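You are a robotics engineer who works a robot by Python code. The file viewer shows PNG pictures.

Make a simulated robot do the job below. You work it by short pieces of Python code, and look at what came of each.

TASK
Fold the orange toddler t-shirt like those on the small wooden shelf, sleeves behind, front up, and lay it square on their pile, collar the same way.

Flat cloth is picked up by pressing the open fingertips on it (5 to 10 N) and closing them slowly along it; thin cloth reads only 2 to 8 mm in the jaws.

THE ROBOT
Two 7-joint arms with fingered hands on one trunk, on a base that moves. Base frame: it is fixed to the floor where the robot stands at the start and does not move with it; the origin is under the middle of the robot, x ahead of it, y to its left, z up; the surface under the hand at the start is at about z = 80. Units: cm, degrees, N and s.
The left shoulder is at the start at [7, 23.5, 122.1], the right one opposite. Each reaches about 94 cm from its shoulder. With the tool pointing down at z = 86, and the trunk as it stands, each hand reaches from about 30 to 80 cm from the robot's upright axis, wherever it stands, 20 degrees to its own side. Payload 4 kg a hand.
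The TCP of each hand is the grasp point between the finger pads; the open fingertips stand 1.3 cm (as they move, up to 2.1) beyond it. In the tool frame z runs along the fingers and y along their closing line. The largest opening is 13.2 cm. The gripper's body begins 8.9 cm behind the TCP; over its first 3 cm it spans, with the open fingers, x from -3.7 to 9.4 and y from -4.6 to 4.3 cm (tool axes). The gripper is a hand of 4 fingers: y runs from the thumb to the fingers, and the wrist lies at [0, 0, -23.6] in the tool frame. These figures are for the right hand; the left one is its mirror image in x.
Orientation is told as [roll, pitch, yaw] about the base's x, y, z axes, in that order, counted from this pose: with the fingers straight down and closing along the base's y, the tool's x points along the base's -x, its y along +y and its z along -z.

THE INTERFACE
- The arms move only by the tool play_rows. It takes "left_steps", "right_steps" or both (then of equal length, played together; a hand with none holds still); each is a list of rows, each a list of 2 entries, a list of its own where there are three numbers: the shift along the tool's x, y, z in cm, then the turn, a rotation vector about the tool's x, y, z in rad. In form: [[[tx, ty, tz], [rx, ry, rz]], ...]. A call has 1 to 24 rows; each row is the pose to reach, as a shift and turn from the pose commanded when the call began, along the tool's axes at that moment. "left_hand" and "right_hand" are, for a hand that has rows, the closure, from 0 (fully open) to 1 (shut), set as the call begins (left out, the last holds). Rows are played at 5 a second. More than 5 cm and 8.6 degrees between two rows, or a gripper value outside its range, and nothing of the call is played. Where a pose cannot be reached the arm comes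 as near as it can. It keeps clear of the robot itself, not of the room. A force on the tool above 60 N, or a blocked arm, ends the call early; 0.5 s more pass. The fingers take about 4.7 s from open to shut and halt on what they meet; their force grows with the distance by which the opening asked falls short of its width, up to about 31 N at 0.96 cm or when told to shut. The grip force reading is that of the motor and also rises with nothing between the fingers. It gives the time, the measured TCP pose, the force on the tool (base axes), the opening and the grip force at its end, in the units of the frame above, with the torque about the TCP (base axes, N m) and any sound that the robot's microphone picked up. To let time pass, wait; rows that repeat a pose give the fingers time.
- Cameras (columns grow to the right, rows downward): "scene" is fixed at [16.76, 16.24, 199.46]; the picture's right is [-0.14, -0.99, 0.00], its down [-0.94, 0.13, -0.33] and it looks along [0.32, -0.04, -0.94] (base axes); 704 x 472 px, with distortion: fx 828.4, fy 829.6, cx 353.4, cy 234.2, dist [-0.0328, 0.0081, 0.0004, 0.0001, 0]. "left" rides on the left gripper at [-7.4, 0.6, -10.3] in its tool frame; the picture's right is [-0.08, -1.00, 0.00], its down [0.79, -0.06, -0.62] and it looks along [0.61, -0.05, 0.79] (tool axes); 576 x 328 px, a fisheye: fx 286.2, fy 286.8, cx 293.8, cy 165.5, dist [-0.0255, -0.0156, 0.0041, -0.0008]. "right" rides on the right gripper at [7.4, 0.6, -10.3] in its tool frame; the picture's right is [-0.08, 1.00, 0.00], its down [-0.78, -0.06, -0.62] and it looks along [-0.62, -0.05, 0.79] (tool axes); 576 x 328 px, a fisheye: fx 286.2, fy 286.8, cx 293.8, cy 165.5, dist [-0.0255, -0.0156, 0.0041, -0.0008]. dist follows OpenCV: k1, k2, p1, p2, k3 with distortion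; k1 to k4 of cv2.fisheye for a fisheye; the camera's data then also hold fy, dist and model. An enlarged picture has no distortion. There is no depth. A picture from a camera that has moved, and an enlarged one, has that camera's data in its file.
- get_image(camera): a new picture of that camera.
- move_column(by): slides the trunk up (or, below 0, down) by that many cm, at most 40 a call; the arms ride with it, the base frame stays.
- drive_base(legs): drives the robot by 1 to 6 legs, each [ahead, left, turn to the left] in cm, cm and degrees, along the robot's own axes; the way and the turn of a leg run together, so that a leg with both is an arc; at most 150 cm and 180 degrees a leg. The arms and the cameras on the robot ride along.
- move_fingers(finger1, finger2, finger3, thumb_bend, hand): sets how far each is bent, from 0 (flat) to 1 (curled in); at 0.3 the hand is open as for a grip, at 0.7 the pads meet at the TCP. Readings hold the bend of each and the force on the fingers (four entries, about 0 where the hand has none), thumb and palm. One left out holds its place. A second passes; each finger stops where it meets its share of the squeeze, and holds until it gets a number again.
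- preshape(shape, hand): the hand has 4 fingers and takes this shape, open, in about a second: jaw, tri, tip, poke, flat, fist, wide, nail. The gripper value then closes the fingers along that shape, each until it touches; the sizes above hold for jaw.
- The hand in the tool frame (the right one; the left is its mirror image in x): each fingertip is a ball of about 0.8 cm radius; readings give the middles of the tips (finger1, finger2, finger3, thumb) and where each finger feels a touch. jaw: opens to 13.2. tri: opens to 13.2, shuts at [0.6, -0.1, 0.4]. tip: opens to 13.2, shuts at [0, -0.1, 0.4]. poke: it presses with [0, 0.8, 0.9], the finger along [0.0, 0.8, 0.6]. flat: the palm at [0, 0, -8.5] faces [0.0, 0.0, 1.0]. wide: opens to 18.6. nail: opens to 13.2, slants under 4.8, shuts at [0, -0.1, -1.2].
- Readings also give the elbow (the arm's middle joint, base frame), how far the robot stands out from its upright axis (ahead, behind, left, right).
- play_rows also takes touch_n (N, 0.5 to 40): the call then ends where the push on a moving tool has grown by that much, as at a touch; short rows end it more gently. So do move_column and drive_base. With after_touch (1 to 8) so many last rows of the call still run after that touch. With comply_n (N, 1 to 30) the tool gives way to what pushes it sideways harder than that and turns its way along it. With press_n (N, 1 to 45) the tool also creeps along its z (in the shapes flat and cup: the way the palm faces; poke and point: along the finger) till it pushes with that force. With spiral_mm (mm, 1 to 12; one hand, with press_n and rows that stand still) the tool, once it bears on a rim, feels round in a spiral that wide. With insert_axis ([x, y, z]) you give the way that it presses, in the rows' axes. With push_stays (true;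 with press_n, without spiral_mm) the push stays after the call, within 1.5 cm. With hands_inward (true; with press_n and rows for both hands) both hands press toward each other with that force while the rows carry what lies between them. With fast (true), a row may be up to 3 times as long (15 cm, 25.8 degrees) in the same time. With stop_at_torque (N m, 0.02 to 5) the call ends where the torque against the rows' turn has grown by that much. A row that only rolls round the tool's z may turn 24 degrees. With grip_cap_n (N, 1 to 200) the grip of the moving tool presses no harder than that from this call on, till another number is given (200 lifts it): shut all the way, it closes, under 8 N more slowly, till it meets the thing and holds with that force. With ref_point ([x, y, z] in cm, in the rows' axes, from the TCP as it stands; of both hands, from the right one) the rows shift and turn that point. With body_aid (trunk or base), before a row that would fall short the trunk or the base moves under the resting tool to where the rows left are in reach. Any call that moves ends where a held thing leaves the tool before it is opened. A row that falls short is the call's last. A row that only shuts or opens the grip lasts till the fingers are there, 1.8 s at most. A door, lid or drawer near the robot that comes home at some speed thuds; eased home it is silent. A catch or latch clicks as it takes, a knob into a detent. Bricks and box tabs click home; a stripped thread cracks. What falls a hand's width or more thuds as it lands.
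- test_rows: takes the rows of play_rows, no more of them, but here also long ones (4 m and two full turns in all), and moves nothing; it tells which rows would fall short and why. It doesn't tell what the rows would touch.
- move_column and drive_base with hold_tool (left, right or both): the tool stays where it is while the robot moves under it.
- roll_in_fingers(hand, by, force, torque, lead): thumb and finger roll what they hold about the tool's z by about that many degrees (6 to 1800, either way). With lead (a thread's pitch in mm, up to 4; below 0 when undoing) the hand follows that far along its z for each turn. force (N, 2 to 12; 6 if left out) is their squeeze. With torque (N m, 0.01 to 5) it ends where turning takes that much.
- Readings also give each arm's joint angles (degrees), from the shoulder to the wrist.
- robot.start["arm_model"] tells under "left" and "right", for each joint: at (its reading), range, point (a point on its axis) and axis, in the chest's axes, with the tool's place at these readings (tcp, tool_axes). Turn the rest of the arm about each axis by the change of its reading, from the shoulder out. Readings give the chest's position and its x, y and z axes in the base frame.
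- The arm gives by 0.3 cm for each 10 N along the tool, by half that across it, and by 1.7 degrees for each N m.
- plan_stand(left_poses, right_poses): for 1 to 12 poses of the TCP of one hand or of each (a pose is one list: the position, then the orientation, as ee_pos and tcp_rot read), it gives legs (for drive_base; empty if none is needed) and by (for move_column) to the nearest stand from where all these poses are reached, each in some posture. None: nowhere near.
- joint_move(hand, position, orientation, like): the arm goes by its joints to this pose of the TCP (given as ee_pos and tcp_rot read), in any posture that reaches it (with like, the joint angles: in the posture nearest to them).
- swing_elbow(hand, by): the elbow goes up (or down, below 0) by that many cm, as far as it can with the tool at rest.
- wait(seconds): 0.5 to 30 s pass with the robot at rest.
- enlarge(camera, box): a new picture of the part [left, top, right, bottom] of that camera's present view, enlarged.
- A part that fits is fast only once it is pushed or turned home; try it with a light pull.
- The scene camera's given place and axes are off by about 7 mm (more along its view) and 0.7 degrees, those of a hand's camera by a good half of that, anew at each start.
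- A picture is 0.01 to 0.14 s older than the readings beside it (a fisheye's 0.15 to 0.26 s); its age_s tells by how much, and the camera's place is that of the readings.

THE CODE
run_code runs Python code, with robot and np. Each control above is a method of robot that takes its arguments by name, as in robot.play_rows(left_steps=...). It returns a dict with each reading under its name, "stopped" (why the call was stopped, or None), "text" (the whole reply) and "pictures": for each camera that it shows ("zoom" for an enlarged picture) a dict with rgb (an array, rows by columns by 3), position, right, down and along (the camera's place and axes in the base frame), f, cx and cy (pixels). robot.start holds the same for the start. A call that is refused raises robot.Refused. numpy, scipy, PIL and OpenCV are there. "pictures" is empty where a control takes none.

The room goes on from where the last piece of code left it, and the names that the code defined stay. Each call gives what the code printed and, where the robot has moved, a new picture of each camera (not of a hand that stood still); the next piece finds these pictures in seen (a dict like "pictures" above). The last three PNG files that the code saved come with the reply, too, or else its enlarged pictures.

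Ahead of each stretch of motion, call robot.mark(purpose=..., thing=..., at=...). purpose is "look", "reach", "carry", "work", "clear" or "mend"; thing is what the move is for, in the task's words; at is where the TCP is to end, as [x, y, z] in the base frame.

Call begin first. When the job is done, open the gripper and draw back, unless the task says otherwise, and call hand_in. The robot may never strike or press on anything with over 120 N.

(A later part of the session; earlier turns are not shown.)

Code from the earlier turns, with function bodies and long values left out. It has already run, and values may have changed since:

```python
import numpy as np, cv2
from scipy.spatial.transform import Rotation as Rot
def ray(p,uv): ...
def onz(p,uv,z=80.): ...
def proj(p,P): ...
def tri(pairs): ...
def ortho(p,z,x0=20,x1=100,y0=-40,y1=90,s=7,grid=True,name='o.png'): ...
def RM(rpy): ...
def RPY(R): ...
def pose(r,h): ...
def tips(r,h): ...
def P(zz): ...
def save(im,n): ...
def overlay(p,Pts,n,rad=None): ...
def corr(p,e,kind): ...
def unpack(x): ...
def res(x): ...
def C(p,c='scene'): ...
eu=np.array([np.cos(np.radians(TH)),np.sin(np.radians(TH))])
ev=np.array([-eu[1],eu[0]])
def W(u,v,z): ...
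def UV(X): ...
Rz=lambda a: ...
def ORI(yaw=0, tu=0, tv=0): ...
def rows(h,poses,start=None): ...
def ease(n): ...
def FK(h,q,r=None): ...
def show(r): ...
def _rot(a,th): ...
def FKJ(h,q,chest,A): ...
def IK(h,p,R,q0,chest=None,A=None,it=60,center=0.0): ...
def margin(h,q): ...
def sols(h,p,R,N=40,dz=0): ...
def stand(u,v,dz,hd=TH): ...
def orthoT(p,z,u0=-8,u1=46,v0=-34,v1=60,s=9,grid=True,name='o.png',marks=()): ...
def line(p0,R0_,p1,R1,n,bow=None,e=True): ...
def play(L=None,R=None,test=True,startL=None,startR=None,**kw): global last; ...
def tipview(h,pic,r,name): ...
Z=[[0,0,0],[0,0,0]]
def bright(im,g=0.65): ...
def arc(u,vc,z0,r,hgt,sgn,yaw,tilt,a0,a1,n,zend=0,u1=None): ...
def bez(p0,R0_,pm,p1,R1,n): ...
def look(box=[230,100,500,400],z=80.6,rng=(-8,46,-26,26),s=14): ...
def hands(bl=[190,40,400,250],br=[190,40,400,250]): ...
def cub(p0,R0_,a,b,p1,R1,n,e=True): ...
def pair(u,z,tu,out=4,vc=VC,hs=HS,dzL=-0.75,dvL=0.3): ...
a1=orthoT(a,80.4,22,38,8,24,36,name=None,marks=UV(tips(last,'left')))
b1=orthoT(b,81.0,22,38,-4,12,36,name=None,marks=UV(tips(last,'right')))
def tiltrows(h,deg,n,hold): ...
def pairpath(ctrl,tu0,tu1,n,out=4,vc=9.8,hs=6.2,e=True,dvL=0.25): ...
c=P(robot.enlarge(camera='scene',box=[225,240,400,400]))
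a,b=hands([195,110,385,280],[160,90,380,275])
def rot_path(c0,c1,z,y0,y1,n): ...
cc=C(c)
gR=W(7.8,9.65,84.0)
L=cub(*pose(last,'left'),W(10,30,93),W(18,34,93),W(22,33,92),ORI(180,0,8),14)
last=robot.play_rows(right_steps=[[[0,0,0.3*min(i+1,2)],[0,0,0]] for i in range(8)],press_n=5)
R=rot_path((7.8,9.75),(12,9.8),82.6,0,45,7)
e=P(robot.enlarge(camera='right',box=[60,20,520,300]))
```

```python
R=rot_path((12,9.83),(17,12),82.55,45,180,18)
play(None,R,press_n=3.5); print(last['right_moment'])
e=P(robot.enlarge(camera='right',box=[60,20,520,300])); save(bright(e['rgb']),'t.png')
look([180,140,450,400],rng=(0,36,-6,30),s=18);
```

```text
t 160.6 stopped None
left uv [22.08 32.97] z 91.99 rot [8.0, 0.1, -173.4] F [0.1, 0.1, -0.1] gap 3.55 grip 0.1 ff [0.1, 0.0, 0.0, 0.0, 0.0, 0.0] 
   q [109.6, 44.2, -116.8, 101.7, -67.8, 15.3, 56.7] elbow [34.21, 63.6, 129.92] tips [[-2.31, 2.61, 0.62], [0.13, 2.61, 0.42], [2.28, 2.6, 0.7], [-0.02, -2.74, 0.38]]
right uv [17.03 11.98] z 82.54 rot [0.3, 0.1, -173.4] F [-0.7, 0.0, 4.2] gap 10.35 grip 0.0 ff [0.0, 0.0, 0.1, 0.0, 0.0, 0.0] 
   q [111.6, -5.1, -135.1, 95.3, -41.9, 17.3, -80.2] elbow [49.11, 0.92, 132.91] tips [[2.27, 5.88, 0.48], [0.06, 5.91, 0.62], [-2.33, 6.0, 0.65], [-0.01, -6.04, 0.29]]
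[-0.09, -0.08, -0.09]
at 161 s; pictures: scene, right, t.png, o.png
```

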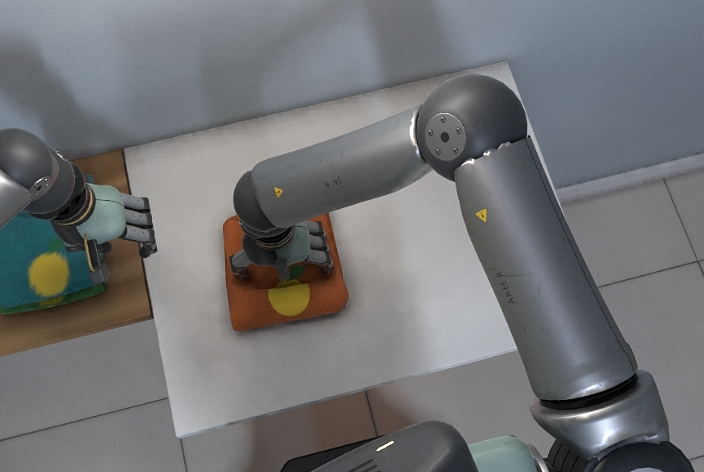

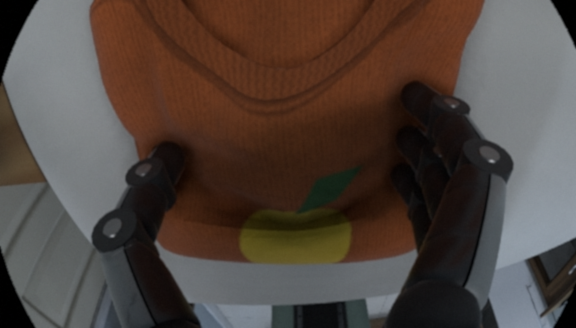

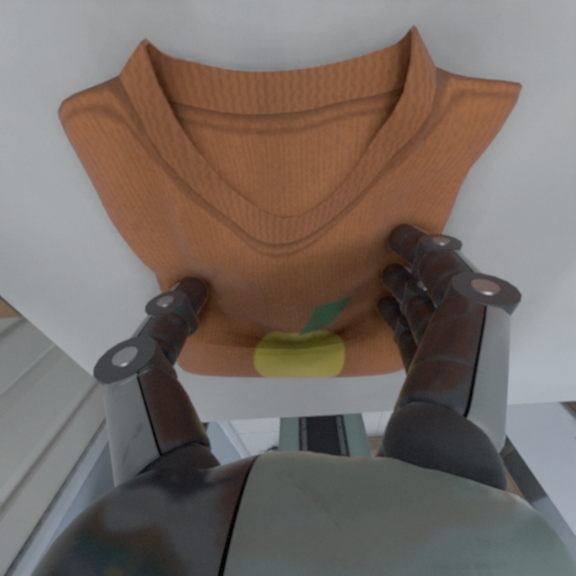

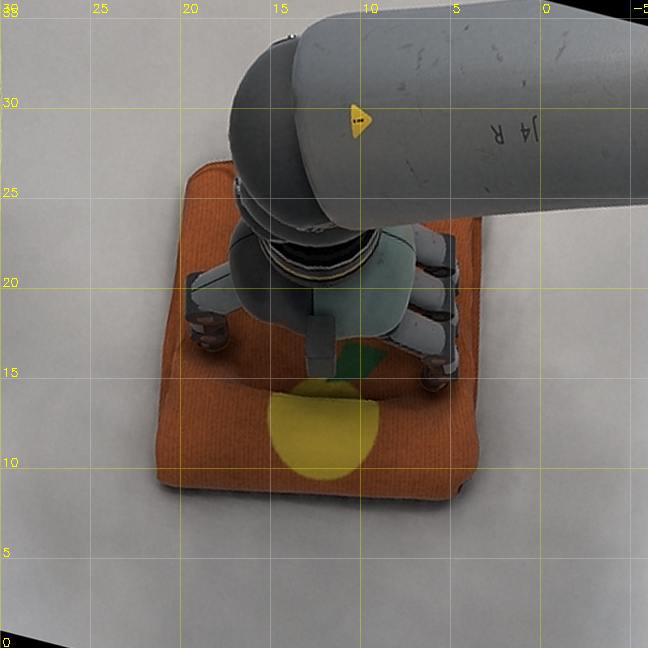

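```python
gR=W(23.0,4.4,87.0); gL=W(23.6,19.2,86.3)
robot.mark(purpose='reach',thing='folded orange toddler t-shirt, side edges at the shoulders',at=gR.tolist())
pr,Rr=pose(last,'right')
play(None,line(pr,Rr,pr+[0,0,4.5],Rr,3,e=False),test=False)
pr,Rr=pose(last,'right'); n=23
R=[]
for i,s in enumerate(ease(n)):
    t_=(i+1)/n; p=(1-s)**2*pr+2*s*(1-s)*W(20,4,90)+s*s*gR; R.append((p,ORI(180-183*t_,0,-9*s)))
pl,Rl=pose(last,'left')
L=[(pl,Rl)]*9+bez(pl,Rl,W(23.5,22,91),gL,ORI(177,0,9),14)
play(L,R,left_hand=0.76,right_hand=0.76)
a,b=hands([110,0,440,300],[140,0,470,300])
a1=orthoT(a,81.3,12,30,10,28,32,name=None,marks=UV(tips(last,'left'))); b1=orthoT(b,82.0,12,30,-4,14,32,name=None,marks=UV(tips(last,'right'))); save(bright(np.hstack([a1,b1])),'h.png')
look([180,140,450,400],z=82,rng=(0,36,-6,30),s=18);
```

```text
t 162.0 stopped None
left uv [22.1  32.95] z 92.05 rot [8.0, 0.1, -173.4] F [-0.1, 0.1, -0.2] gap 3.55 grip 0.1 ff [0.1, 0.0, 0.1, 0.0, 0.0, 0.1] 
   q [109.7, 44.3, -116.7, 101.8, -67.9, 15.3, 56.8] elbow [34.09, 63.61, 130.0] tips [[-2.31, 2.61, 0.62], [0.13, 2.61, 0.42], [2.28, 2.6, 0.7], [-0.02, -2.74, 0.38]]
right uv [17.02 11.95] z 86.94 rot [0.3, 0.1, -173.2] F [-0.2, 0.2, -0.1] gap 10.37 grip 0.0 ff [0.1, 0.1, 0.0, 0.0, 0.0, 0.0] 
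   q [113.1, -0.4, -127.1, 97.4, -50.9, 18.2, -83.2] elbow [49.3, -1.61, 134.11] tips [[2.29, 6.02, 0.52], [0.03, 6.05, 0.52], [-2.33, 6.0, 0.65], [0.07, -6.1, 0.4]]
right hand would fall short: row 23 (row 23: joint 3, 7 at its end (1 is at the shoulder); short by 0.2 cm and 90.0 degrees; another posture of the arm reaches the last pose; with body_aid the robot looks for a place from which the rows are in reach)
left fingertips at the last pose, as now bent (base frame): [[59.0, 27.3, 86.0], [61.3, 27.4, 86.1], [63.6, 27.6, 86.0], [60.9, 32.8, 85.4]]
right fingertips at the last pose, as now bent (base frame): [[59.6, 21.1, 87.5], [61.9, 21.2, 87.4], [64.2, 21.4, 87.3], [62.7, 9.3, 85.6]]
Traceback (most recent call last):
  File "code76", line 12, in <module>
    play(L,R,left_hand=0.76,right_hand=0.76)
    ~~~~^^^^^^^^^^^^^^^^^^^^^^^^^^^^^^^^^^^^
  File "code13", line 12, in play
    if 'fall short' in x['text']: print(x['text']); raise RuntimeError('short')
                                                    ^^^^^^^^^^^^^^^^^^^^^^^^^^^
RuntimeError: short
at 162 s; pictures: scene, right
```

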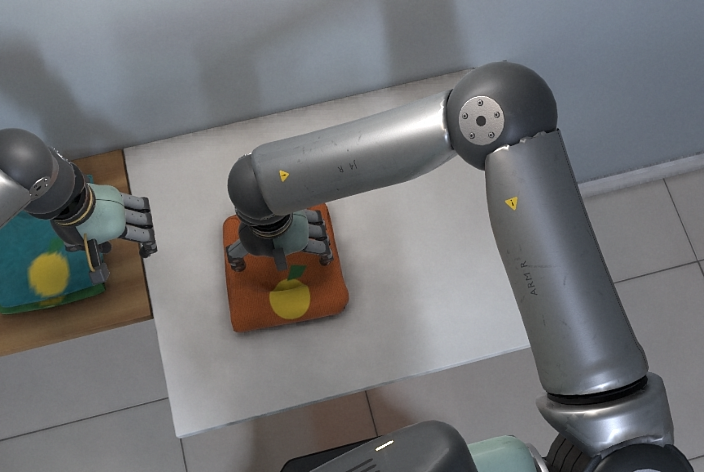

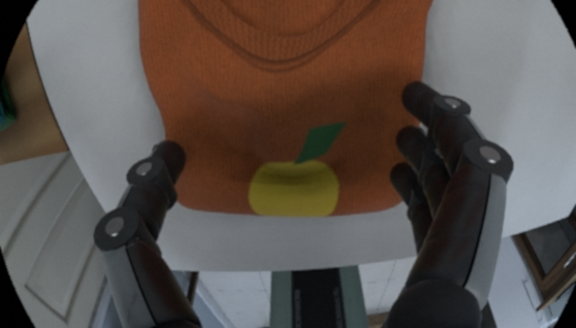

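```python
def rows(h,poses,start=None):
    p0,Rr=start if start is not None else pose(last,h); out=[]; prev=np.zeros(3)
    for p,R_ in poses:
        rv=Rot.from_matrix(Rr.T@R_).as_rotvec(); n_=np.linalg.norm(rv)
        if n_>1e-6:
            alt=rv*(n_-2*np.pi)/n_
            if np.linalg.norm(alt-prev)<np.linalg.norm(rv-prev): rv=alt
        prev=rv; out.append([(Rr.T@(np.array(p)-p0)).round(4).tolist(),rv.round(5).tolist()])
    return out
play(L,R,left_hand=0.76,right_hand=0.76)
a,b=hands([110,0,440,300],[140,0,470,300])
a1=orthoT(a,81.3,12,30,10,28,32,name=None,marks=UV(tips(last,'left'))); b1=orthoT(b,82.0,12,30,-4,14,32,name=None,marks=UV(tips(last,'right'))); save(bright(np.hstack([a1,b1])),'h.png')
look([180,140,450,400],z=82,rng=(0,36,-6,30),s=18);
```

```text
t 167.5 stopped None
left uv [23.6  19.16] z 86.2 rot [8.7, 0.3, -175.7] F [-0.1, 0.1, -0.2] gap 3.2 grip 0.2 ff [0.0, 0.1, 0.0, 0.0, 0.0, 0.0] 
   q [100.5, 25.3, -114.8, 93.5, -61.0, 11.4, 66.2] elbow [41.88, 54.49, 126.9] tips [[-2.27, 2.36, 0.52], [-0.03, 2.44, 0.48], [2.3, 2.39, 0.55], [-0.02, -2.52, 0.31]]
right uv [23.04  4.3 ] z 87.0 rot [8.9, 0.2, 3.9] F [-0.3, 0.0, 0.0] gap 3.12 grip 0.0 ff [0.1, 0.1, 0.0, 0.0, 0.0, 0.1] 
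   q [94.4, 23.4, -103.7, 92.4, -69.4, 6.2, 72.8] elbow [51.3, -15.18, 123.99] tips [[2.3, 2.4, 0.55], [-0.01, 2.46, 0.5], [-2.21, 2.43, 0.45], [-0.03, -2.44, 0.42]]
at 168 s; pictures: scene, right, left, t.png, h.png, o.png
```

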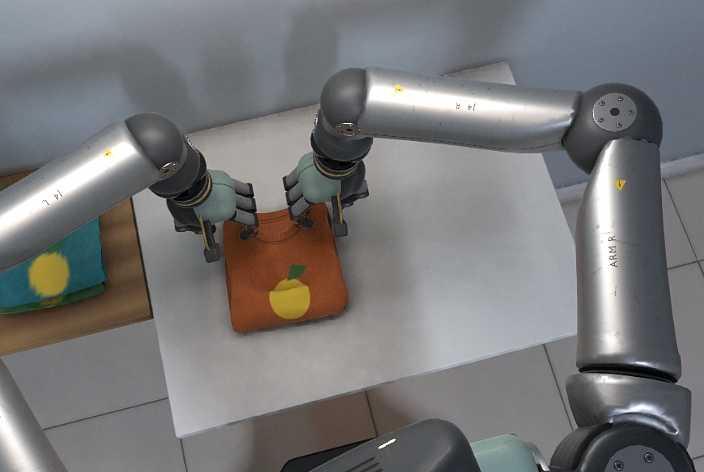

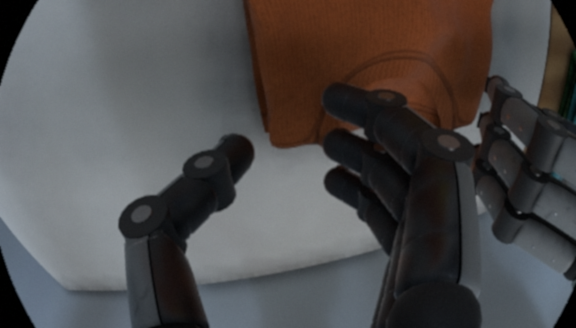

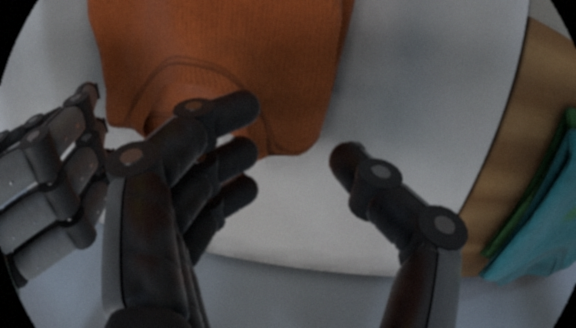

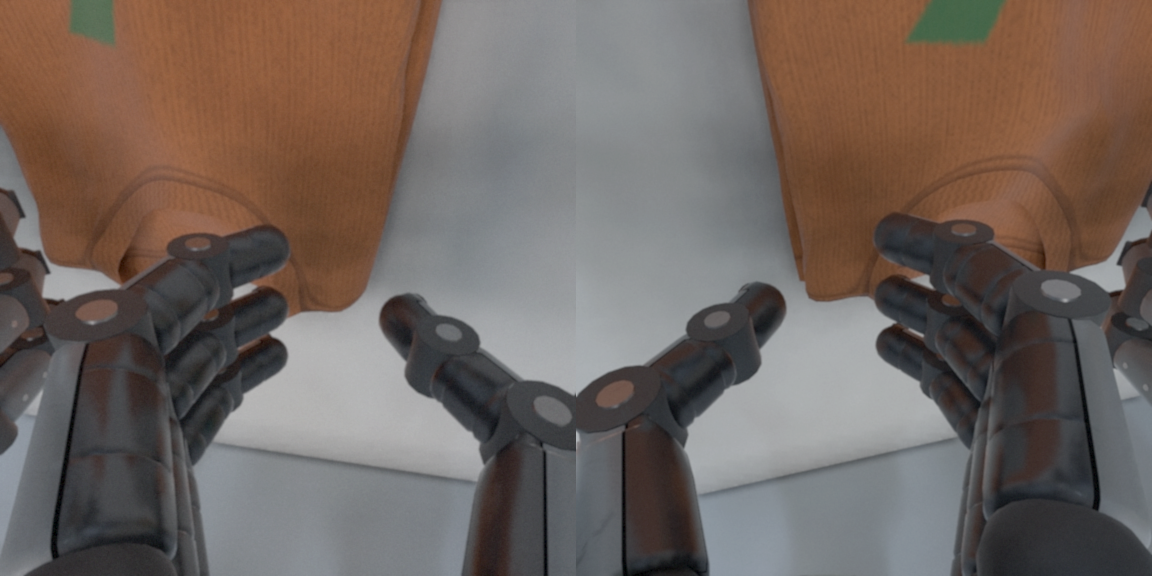

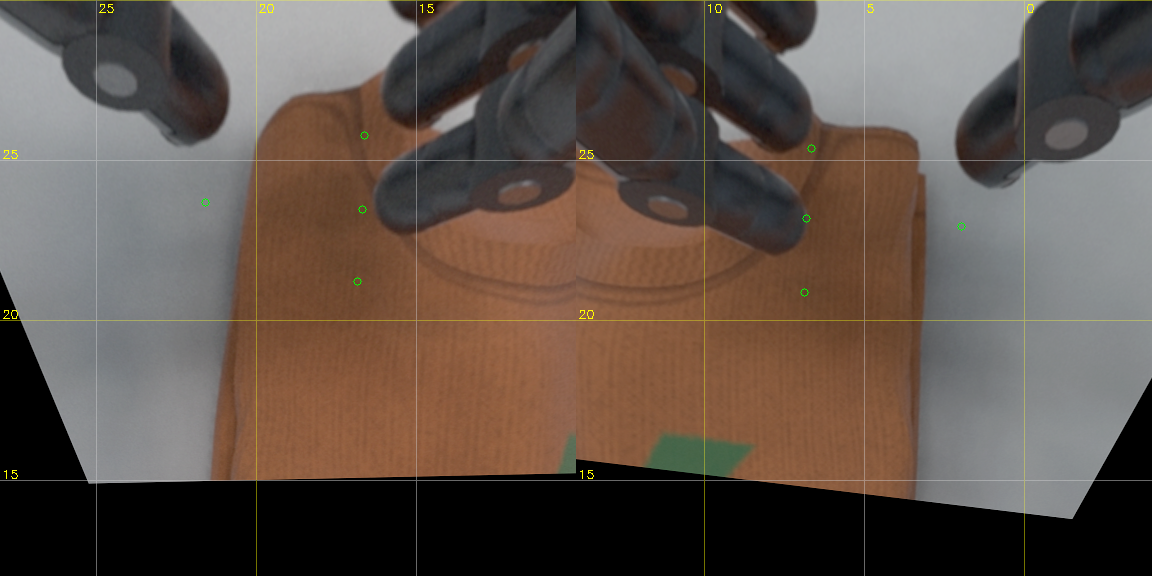

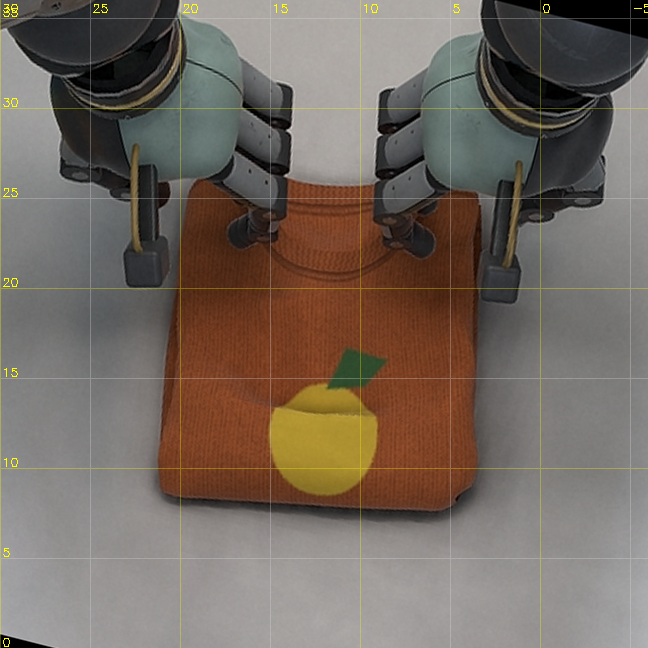

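```python
gR=W(22.0,4.5,82.9); gL=W(22.7,18.9,82.1)
play(line(*pose(last,'left'),gL,ORI(177,0,11),5),line(*pose(last,'right'),gR,ORI(-3,0,-11),5))
last=robot.play_rows(left_steps=[Z]*6,right_steps=[Z]*6,press_n=7); show(last); print(last['left_moment'],last['right_moment'])
hands([170,30,410,270],[170,30,410,270]);
```

```text
t 169.0 stopped None
left uv [22.71 18.93] z 82.11 rot [10.9, 0.7, -176.1] F [0.1, -0.1, 0.1] gap 3.2 grip 0.1 ff [0.1, 0.0, 0.1, 0.0, 0.1, 0.0] 
   q [95.7, 26.7, -115.4, 93.8, -56.6, 7.5, 64.4] elbow [41.8, 55.3, 124.1] tips [[-2.27, 2.36, 0.52], [-0.03, 2.44, 0.48], [2.3, 2.39, 0.55], [-0.02, -2.52, 0.31]]
right uv [21.95  4.48] z 82.83 rot [11.1, 0.5, 4.0] F [0.0, 0.0, 0.0] gap 3.12 grip 0.0 ff [0.0, 0.0, 0.1, 0.0, 0.0, 0.0] 
   q [89.5, 25.0, -104.5, 93.0, -64.9, 2.6, 71.2] elbow [51.2, -16.2, 121.18] tips [[2.3, 2.4, 0.55], [-0.01, 2.46, 0.5], [-2.21, 2.43, 0.45], [-0.03, -2.44, 0.42]]
t 170.7 stopped None
left uv [22.71 18.8 ] z 81.39 rot [10.7, 0.7, -176.1] F [-0.2, 1.6, 7.6] gap 3.18 grip 0.1 ff [0.0, 0.1, 0.0, 0.0, 6.5, 0.1] 
   q [94.8, 26.0, -115.6, 92.8, -56.4, 7.1, 64.0] elbow [42.0, 54.97, 123.61] tips [[-2.27, 2.36, 0.52], [-0.03, 2.44, 0.48], [2.3, 2.39, 0.55], [-0.02, -2.52, 0.31]]
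right uv [22.02  4.66] z 82.35 rot [10.9, 0.2, 3.9] F [0.2, -1.7, 7.9] gap 3.22 grip 0.0 ff [0.0, 0.0, 0.1, 0.0, 6.3, 0.0] 
   q [89.0, 24.3, -104.8, 92.1, -64.6, 2.2, 70.9] elbow [51.21, -15.79, 120.8] tips [[2.3, 2.4, 0.55], [-0.01, 2.46, 0.5], [-2.21, 2.43, 0.45], [-0.03, -2.45, 0.24]]
[0.15, 0.09, 0.0] [-0.18, -0.04, 0.01]
at 171 s; pictures: scene, right, left, t.png
```

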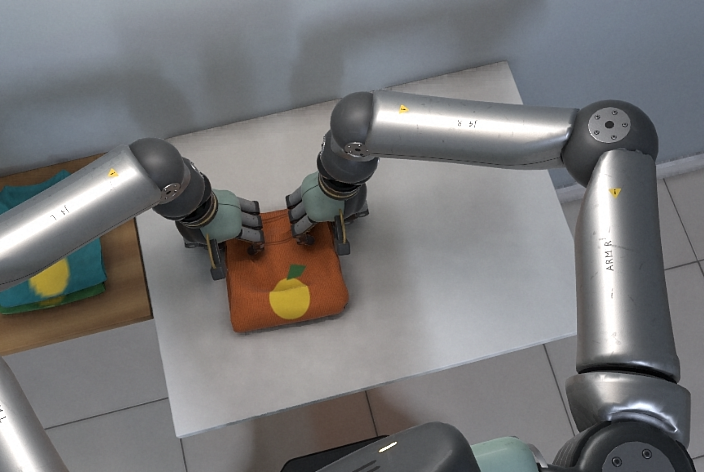

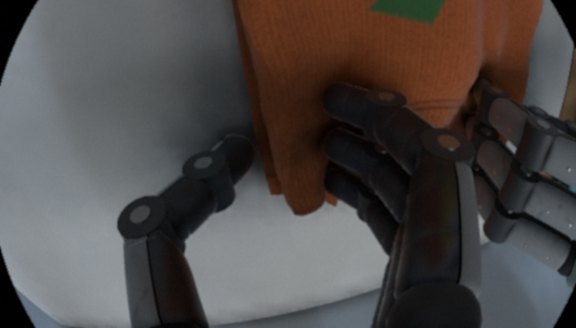

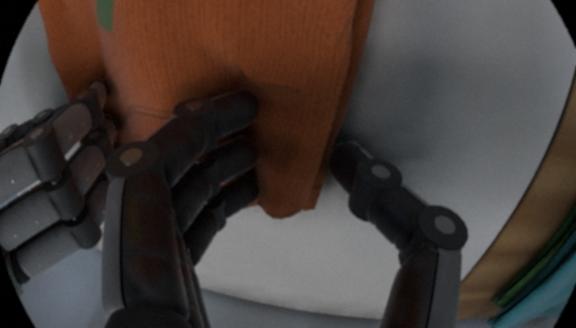

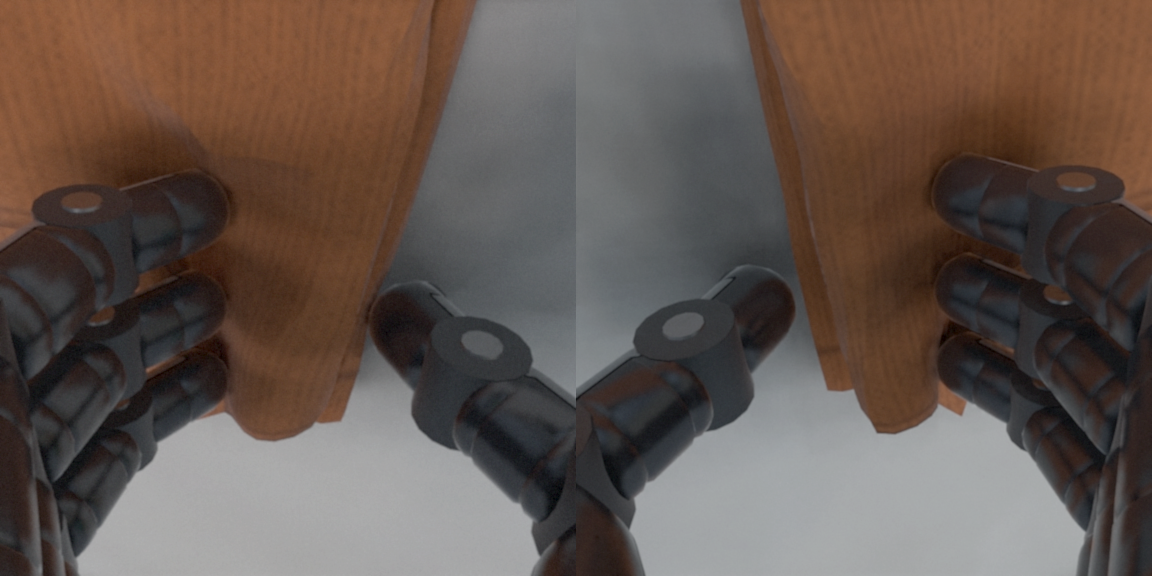

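```python
robot.mark(purpose='work',thing='folded orange toddler t-shirt, pinch both side edges',at=W(22,5.4,82.3).tolist())
def closerows(h,deg,dv,n,hold):
    p,R_=pose(last,h); ax=-np.r_[eu,0]
    return [[(R_.T@np.r_[ev,0]*dv*min(1,(i+1)/n)).tolist(),(R_.T@ax*np.radians(deg)*min(1,(i+1)/n)).tolist()] for i in range(n+hold)]
last=robot.play_rows(left_steps=closerows('left',5,-0.7,4,2),right_steps=closerows('right',-5,0.7,4,2),left_hand=0.92,right_hand=0.92,press_n=7); show(last)
hands([170,30,410,270],[170,30,410,270]);
```

```text
t 172.4 stopped None
left uv [22.76 18.  ] z 81.27 rot [16.2, 0.9, -176.0] F [0.0, 0.8, 6.4] gap 0.86 grip 3.5 ff [0.0, 0.1, 0.1, 0.0, 0.0, 0.0] 
   q [92.9, 29.2, -114.2, 93.4, -52.4, 8.1, 61.8] elbow [41.1, 56.6, 122.51] tips [[-2.29, 1.01, 0.38], [0.05, 1.34, 0.43], [2.28, 0.98, 0.41], [-0.02, -1.02, 0.16]]
right uv [22.01  5.49] z 82.27 rot [16.3, 0.8, 4.0] F [-0.1, -0.4, 6.2] gap 0.77 grip 2.6 ff [0.0, 0.1, 0.0, 0.0, 0.0, 0.1] 
   q [87.1, 27.3, -103.3, 93.0, -60.6, 3.2, 68.7] elbow [50.8, -17.5, 119.92] tips [[2.36, 0.93, 0.41], [0.04, 1.29, 0.48], [-2.29, 0.84, 0.5], [0.0, -1.03, 0.2]]
at 172 s; pictures: scene, right, left, t.png
```

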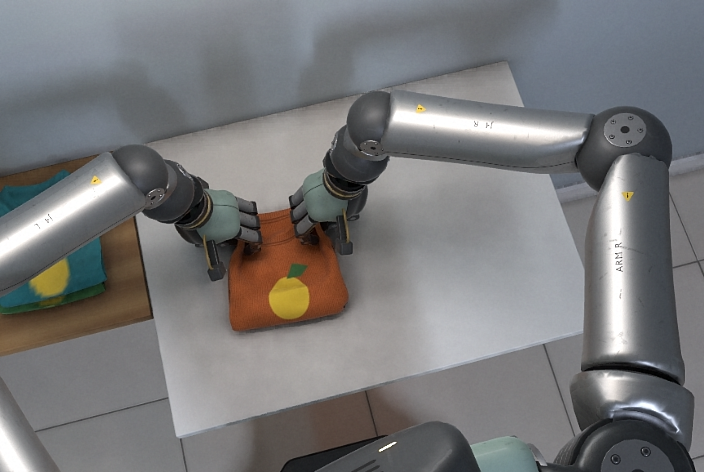

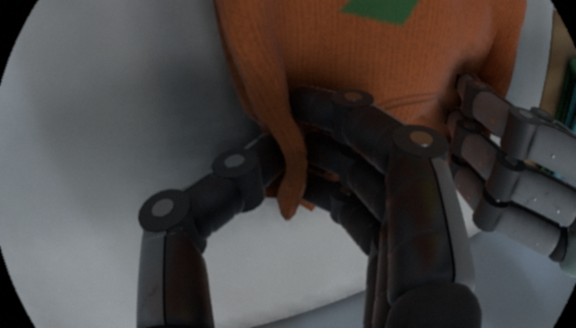

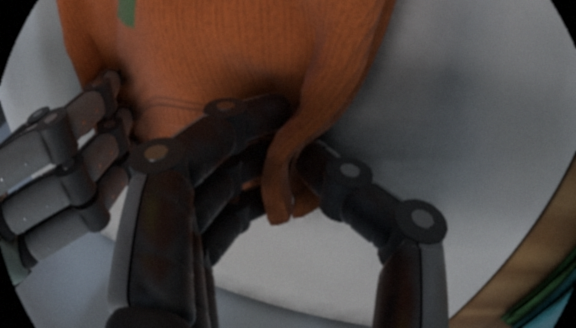

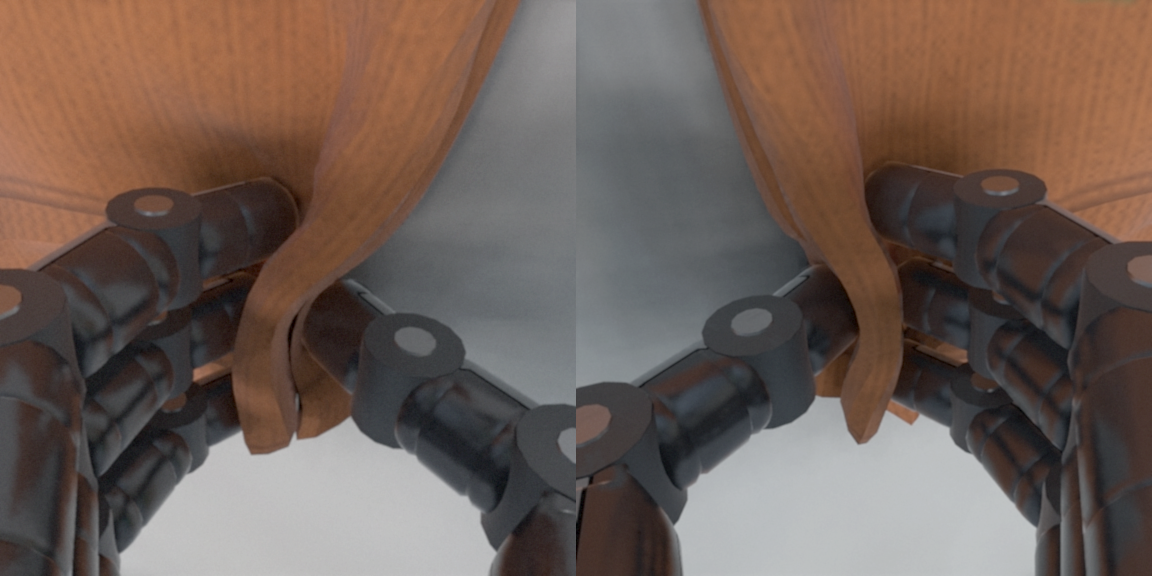

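```python
last=robot.move_fingers(hand='right',finger1=0.69,finger2=0.73,finger3=0.69,thumb_bend=0.73)
last=robot.move_fingers(hand='left',finger1=0.69,finger2=0.73,finger3=0.69,thumb_bend=0.73); show(last)
robot.mark(purpose='carry',thing='folded orange toddler t-shirt',at=W(35.5,39.5,85.5).tolist())
play(line(*pose(last,'left'),W(22.2,18.1,85.4),ORI(177,0,16),6),line(*pose(last,'right'),W(21.5,5.3,86.3),ORI(-3,0,-16),6))
hands([130,0,450,300],[130,0,450,300]);
look([180,140,450,400],z=82,rng=(0,36,-6,30),s=18);
```

```text
t 174.3 stopped None
left uv [22.77 18.  ] z 81.32 rot [16.2, 0.9, -176.0] F [-0.2, 0.6, 7.3] gap 1.57 grip 0.0 ff [0.1, 0.1, 0.0, 0.1, 0.0, 0.2] 
   q [93.0, 29.2, -114.2, 93.3, -52.4, 8.2, 61.8] elbow [41.1, 56.6, 122.62] tips [[-2.28, 1.02, 0.5], [-0.01, 1.24, 0.67], [2.36, 0.97, 0.52], [0.01, -0.98, 0.29]]
right uv [22.02  5.45] z 82.31 rot [16.3, 0.8, 4.0] F [-0.3, -0.5, 7.0] gap 1.42 grip 0.0 ff [0.0, 0.0, 0.0, 0.1, 0.0, 0.0] 
   q [87.2, 27.3, -103.3, 93.0, -60.7, 3.3, 68.7] elbow [50.79, -17.6, 119.91] tips [[2.28, 0.89, 0.53], [-0.06, 1.17, 0.47], [-2.29, 0.84, 0.5], [0.02, -0.9, 0.28]]
t 175.9 stopped None
left uv [22.1  18.11] z 85.05 rot [16.1, 0.9, -176.0] F [0.1, 0.0, -0.2] gap 1.58 grip 0.1 ff [0.0, 0.1, 0.0, 0.1, 0.0, 0.0] 
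   q [96.4, 31.1, -111.8, 97.7, -56.0, 9.2, 64.3] elbow [40.41, 57.6, 124.51] tips [[-2.28, 1.02, 0.5], [-0.01, 1.24, 0.67], [2.36, 0.97, 0.52], [0.01, -0.98, 0.29]]
right uv [21.44  5.32] z 85.99 rot [16.0, 0.9, 4.0] F [-0.3, 0.7, -0.3] gap 1.47 grip 0.0 ff [0.1, 0.0, 0.0, 0.0, 0.0, 0.0] 
   q [90.2, 28.8, -100.8, 96.9, -64.4, 4.7, 71.6] elbow [50.6, -18.41, 121.69] tips [[2.38, 0.95, 0.56], [-0.06, 1.17, 0.47], [-2.35, 1.0, 0.56], [0.02, -0.9, 0.28]]
at 176 s; pictures: scene, right, left, t.png, o.png
```

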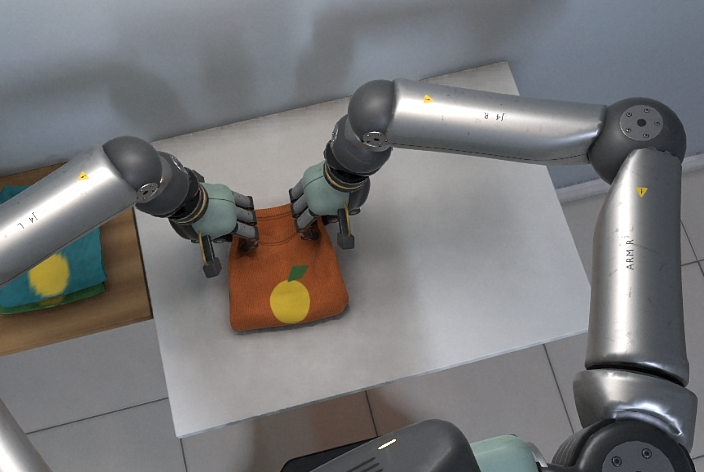

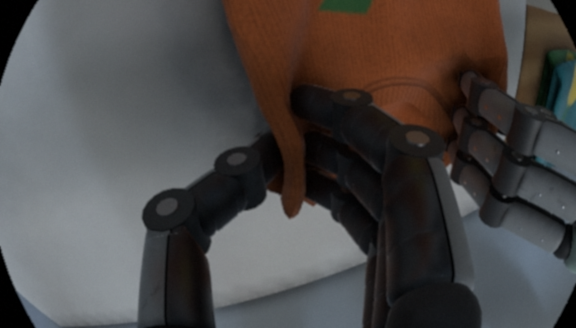

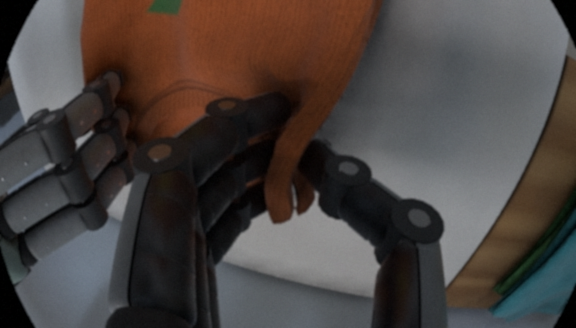

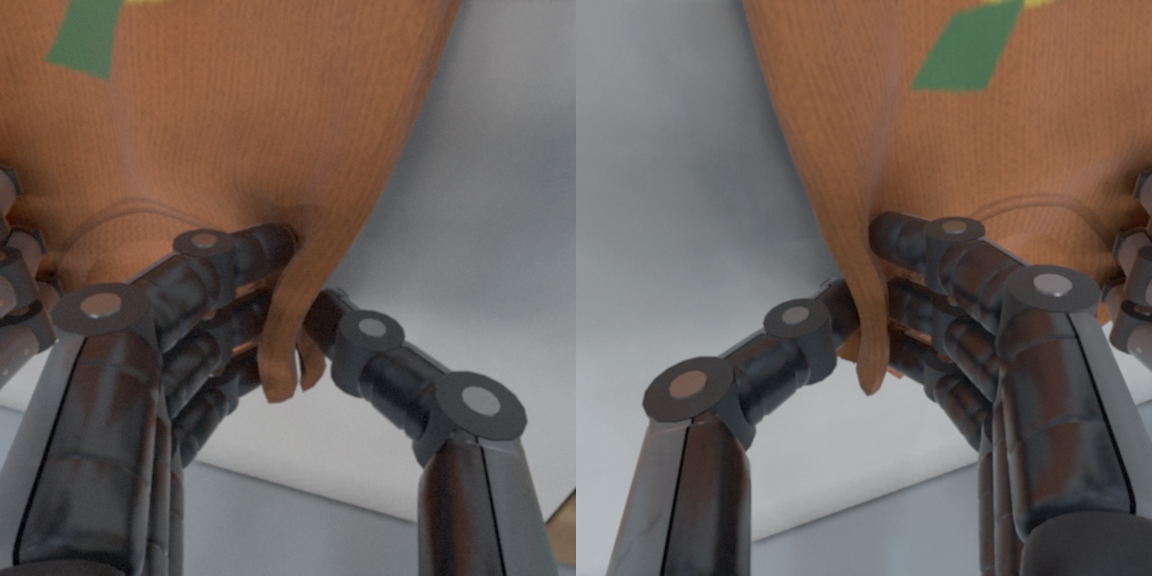

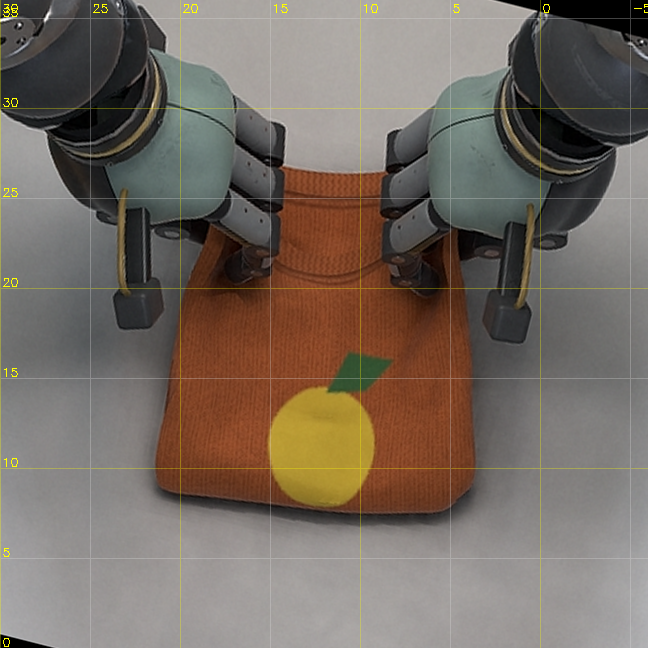

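```python
def pair2(u,vc,z,yaw=0,out=16,tu=0,hs=6.4,dvL=0.3,dzL=-0.9):
    d=np.array([-np.sin(np.radians(yaw)),np.cos(np.radians(yaw))]); Ry=Rz(yaw)
    return (W(u+d[0]*hs,vc+d[1]*hs+dvL,z+dzL),Ry@ORI(180,tu,out)),(W(u-d[0]*hs,vc-d[1]*hs,z),Ry@ORI(0,tu,-out))
a,b=pair2(20,12.2,100,0,12,hs=6.25)
play(bez(*pose(last,'left'),W(19.5,18.3,91),*a,12),bez(*pose(last,'right'),W(19,5.5,92),*b,12))
hands([60,0,500,300],[90,0,530,300]);
c=P(robot.enlarge(camera='scene',box=[150,140,420,400])); save(bright(c['rgb'],0.8),'c.png'); print(last['stands out'])
```

```text
t 178.8 stopped None
left uv [20.07 18.72] z 99.05 rot [12.0, -0.1, -173.7] F [0.1, -0.1, -0.4] gap 1.58 grip 0.1 ff [0.0, 0.0, 0.1, 0.0, 0.0, 0.0] 
   q [111.4, 32.1, -105.5, 105.0, -69.6, 19.9, 74.6] elbow [38.39, 57.68, 132.81] tips [[-2.28, 1.02, 0.5], [-0.01, 1.24, 0.51], [2.36, 0.97, 0.52], [0.01, -0.98, 0.29]]
right uv [19.98  6.05] z 99.9 rot [12.0, 0.1, 7.0] F [-0.3, 0.5, -0.4] gap 1.47 grip 0.0 ff [0.0, 0.0, 0.1, 0.1, 0.1, 0.0] 
   q [109.9, 25.9, -101.8, 102.2, -71.0, 19.3, 79.5] elbow [49.31, -16.9, 132.81] tips [[2.38, 0.95, 0.56], [-0.06, 1.17, 0.47], [-2.35, 1.0, 0.56], [0.02, -0.9, 0.28]]
[56.0, 29.0, 46.0, 43.0]
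at 179 s; pictures: scene, right, left, t.png, c.png
```

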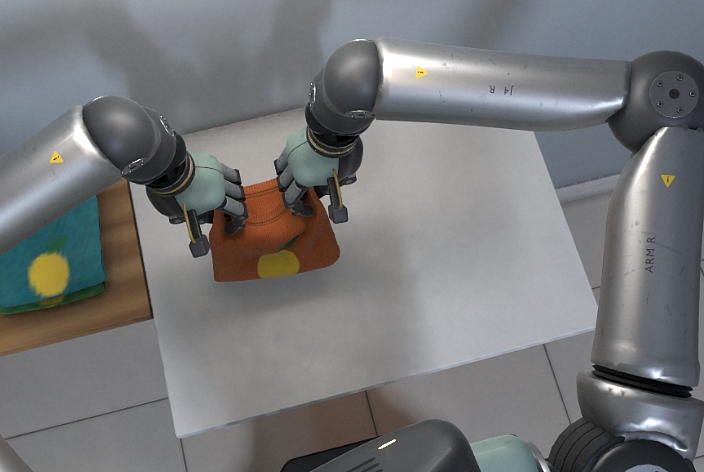

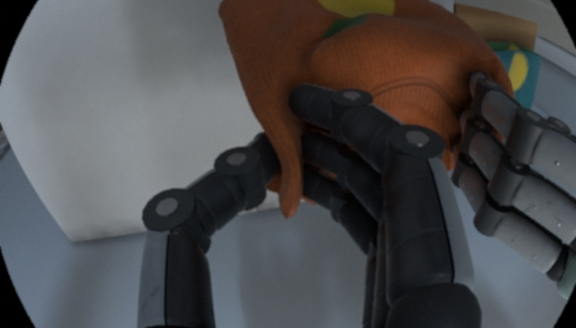

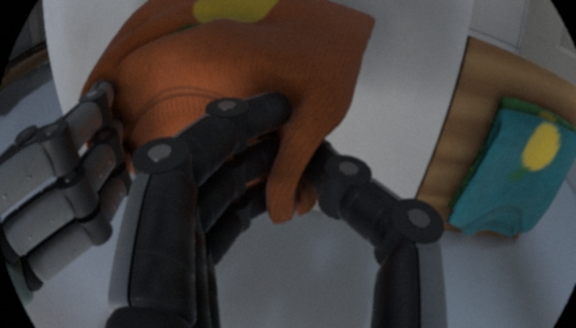

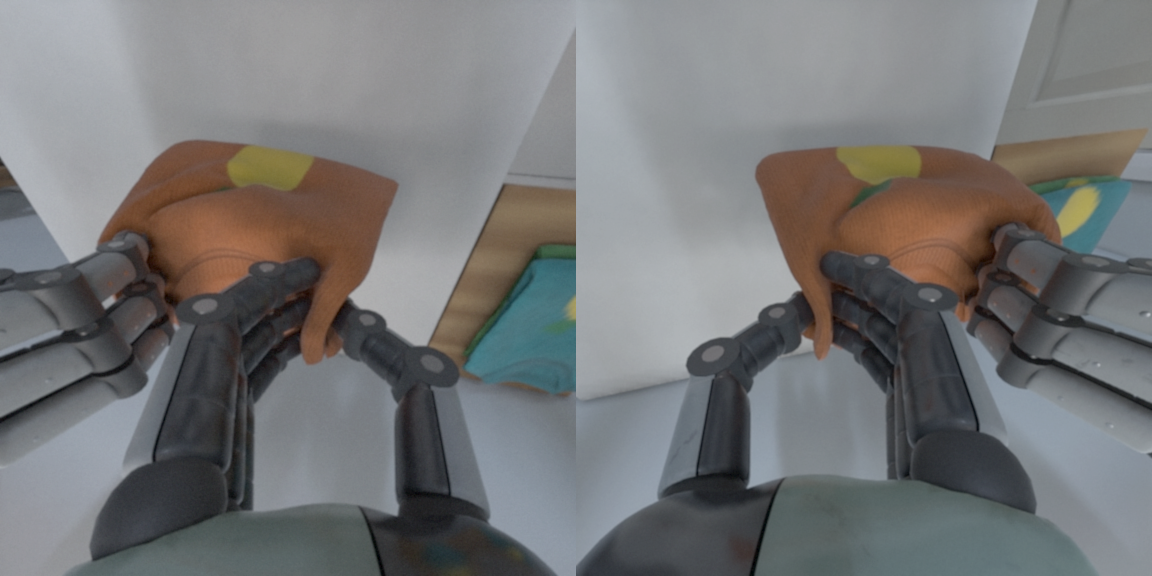

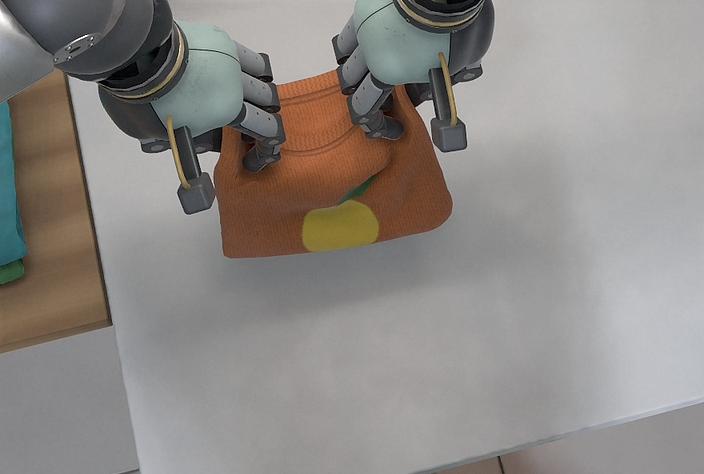

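```python
a,b=hands([60,0,500,300],[90,0,530,300]); cc=C(c)
for nm,pr_ in [('L corner',[(cc,(225,257)),(a,(398,184))]),('R corner',[(cc,(451,212)),(b,(757-576,168))]),('print L',[(cc,(306,251)),(a,(314,157)),(b,(920-576,148))]),('print R',[(cc,(377,241)),(a,(243,146)),(b,(838-576,147))])]:
    X,er=tri(pr_); print(nm,UV(X),round(X[2],2),np.round(er,2))
last=robot.drive_base(legs=[[0,29,0]]); show(last); print(last['robot x, y, heading'],last['stands out'])
a,b=hands([60,0,560,300],[90,0,576,300]);
```

```text
L corner [14.92 21.86] 88.2 [0.16 0.16]
R corner [13.88  3.79] 89.11 [0.07 0.07]
print L [13.45 15.75] 90.58 [0.48 0.18 0.31]
print R [13.18  9.98] 89.08 [0.16 0.23 0.09]
t 181.6 stopped None
left uv [20.08 47.97] z 99.1 rot [12.0, -0.2, -173.5] F [0.0, -0.2, -0.3] gap 1.58 grip 0.2 ff [0.1, 0.0, 0.0, 0.0, 0.0, 0.0] 
   q [111.4, 32.0, -105.4, 104.9, -69.7, 19.9, 75.0] elbow [34.99, 86.81, 132.81] tips [[-2.28, 1.02, 0.5], [-0.01, 1.24, 0.51], [2.36, 0.97, 0.52], [0.01, -0.98, 0.29]]
right uv [19.87 35.3 ] z 99.92 rot [12.0, 0.1, 6.7] F [-0.4, 0.3, -0.3] gap 1.47 grip 0.1 ff [0.1, 0.0, 0.1, 0.0, 0.0, 0.0] 
   q [109.9, 25.9, -101.7, 102.3, -71.1, 19.3, 79.5] elbow [45.6, 12.11, 132.79] tips [[2.38, 0.95, 0.56], [-0.06, 1.17, 0.47], [-2.35, 1.0, 0.56], [0.02, -0.9, 0.28]]
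[3.81, 42.94, 6.6] [56.0, 29.0, 47.0, 43.0]
at 182 s; pictures: scene, right, left, t.png
```

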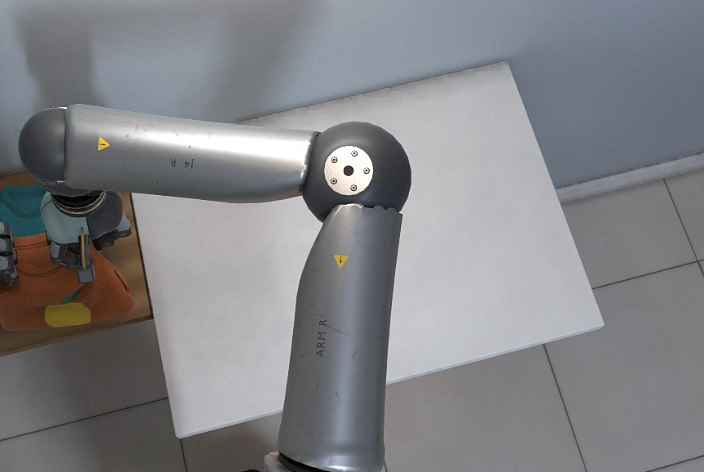

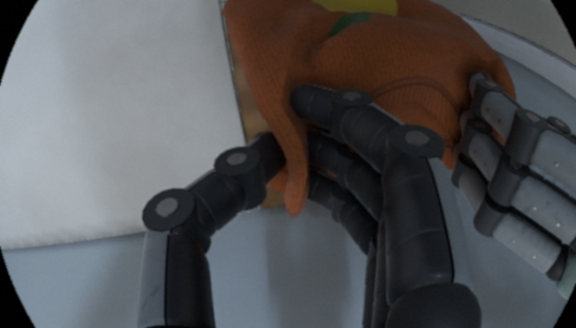

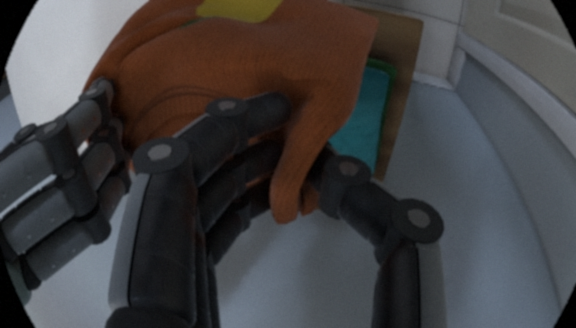

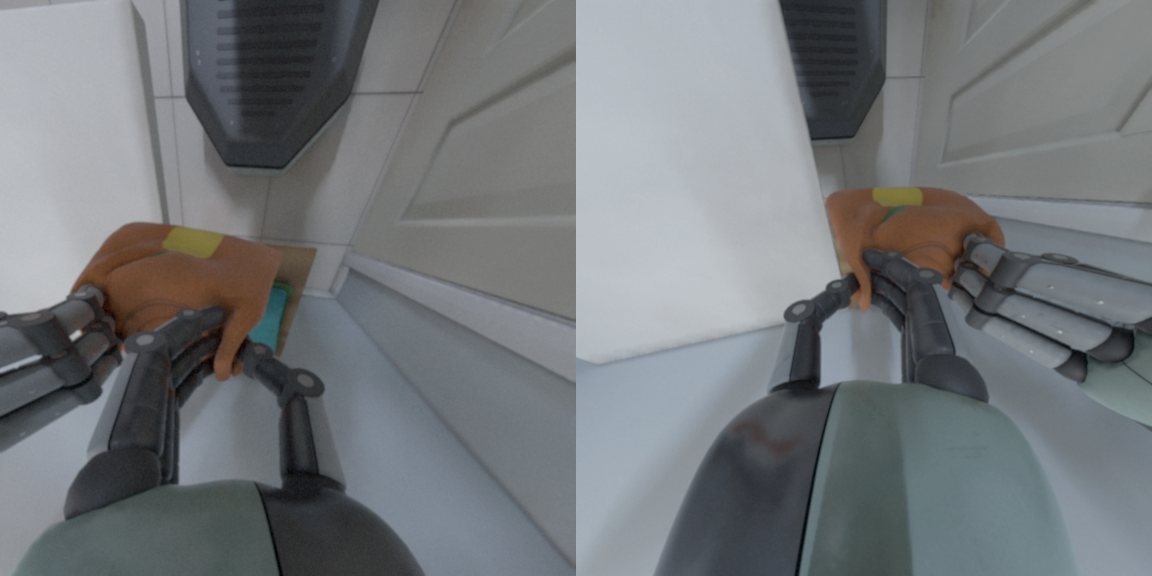

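```python
l=P(robot.enlarge(camera='left',box=[310,0,450,200])); r_=P(robot.enlarge(camera='right',box=[150,0,330,240]))
save(np.hstack([bright(l['rgb']),bright(r_['rgb'])]),'t.png')
a1=orthoT(l,82.6,10,46,42,64,16,name=None); b1=orthoT(seen['right'],80.5,10,46,22,44,16,name=None); save(bright(np.hstack([a1,b1])),'h.png')
c=P(robot.enlarge(camera='scene',box=[0,160,170,350])); overlay(C(c),np.r_[tips(last,'right'),tips(last,'left')],'c.png',0.8)
```

```text
at 182 s; pictures: t.png, h.png, c.png
```

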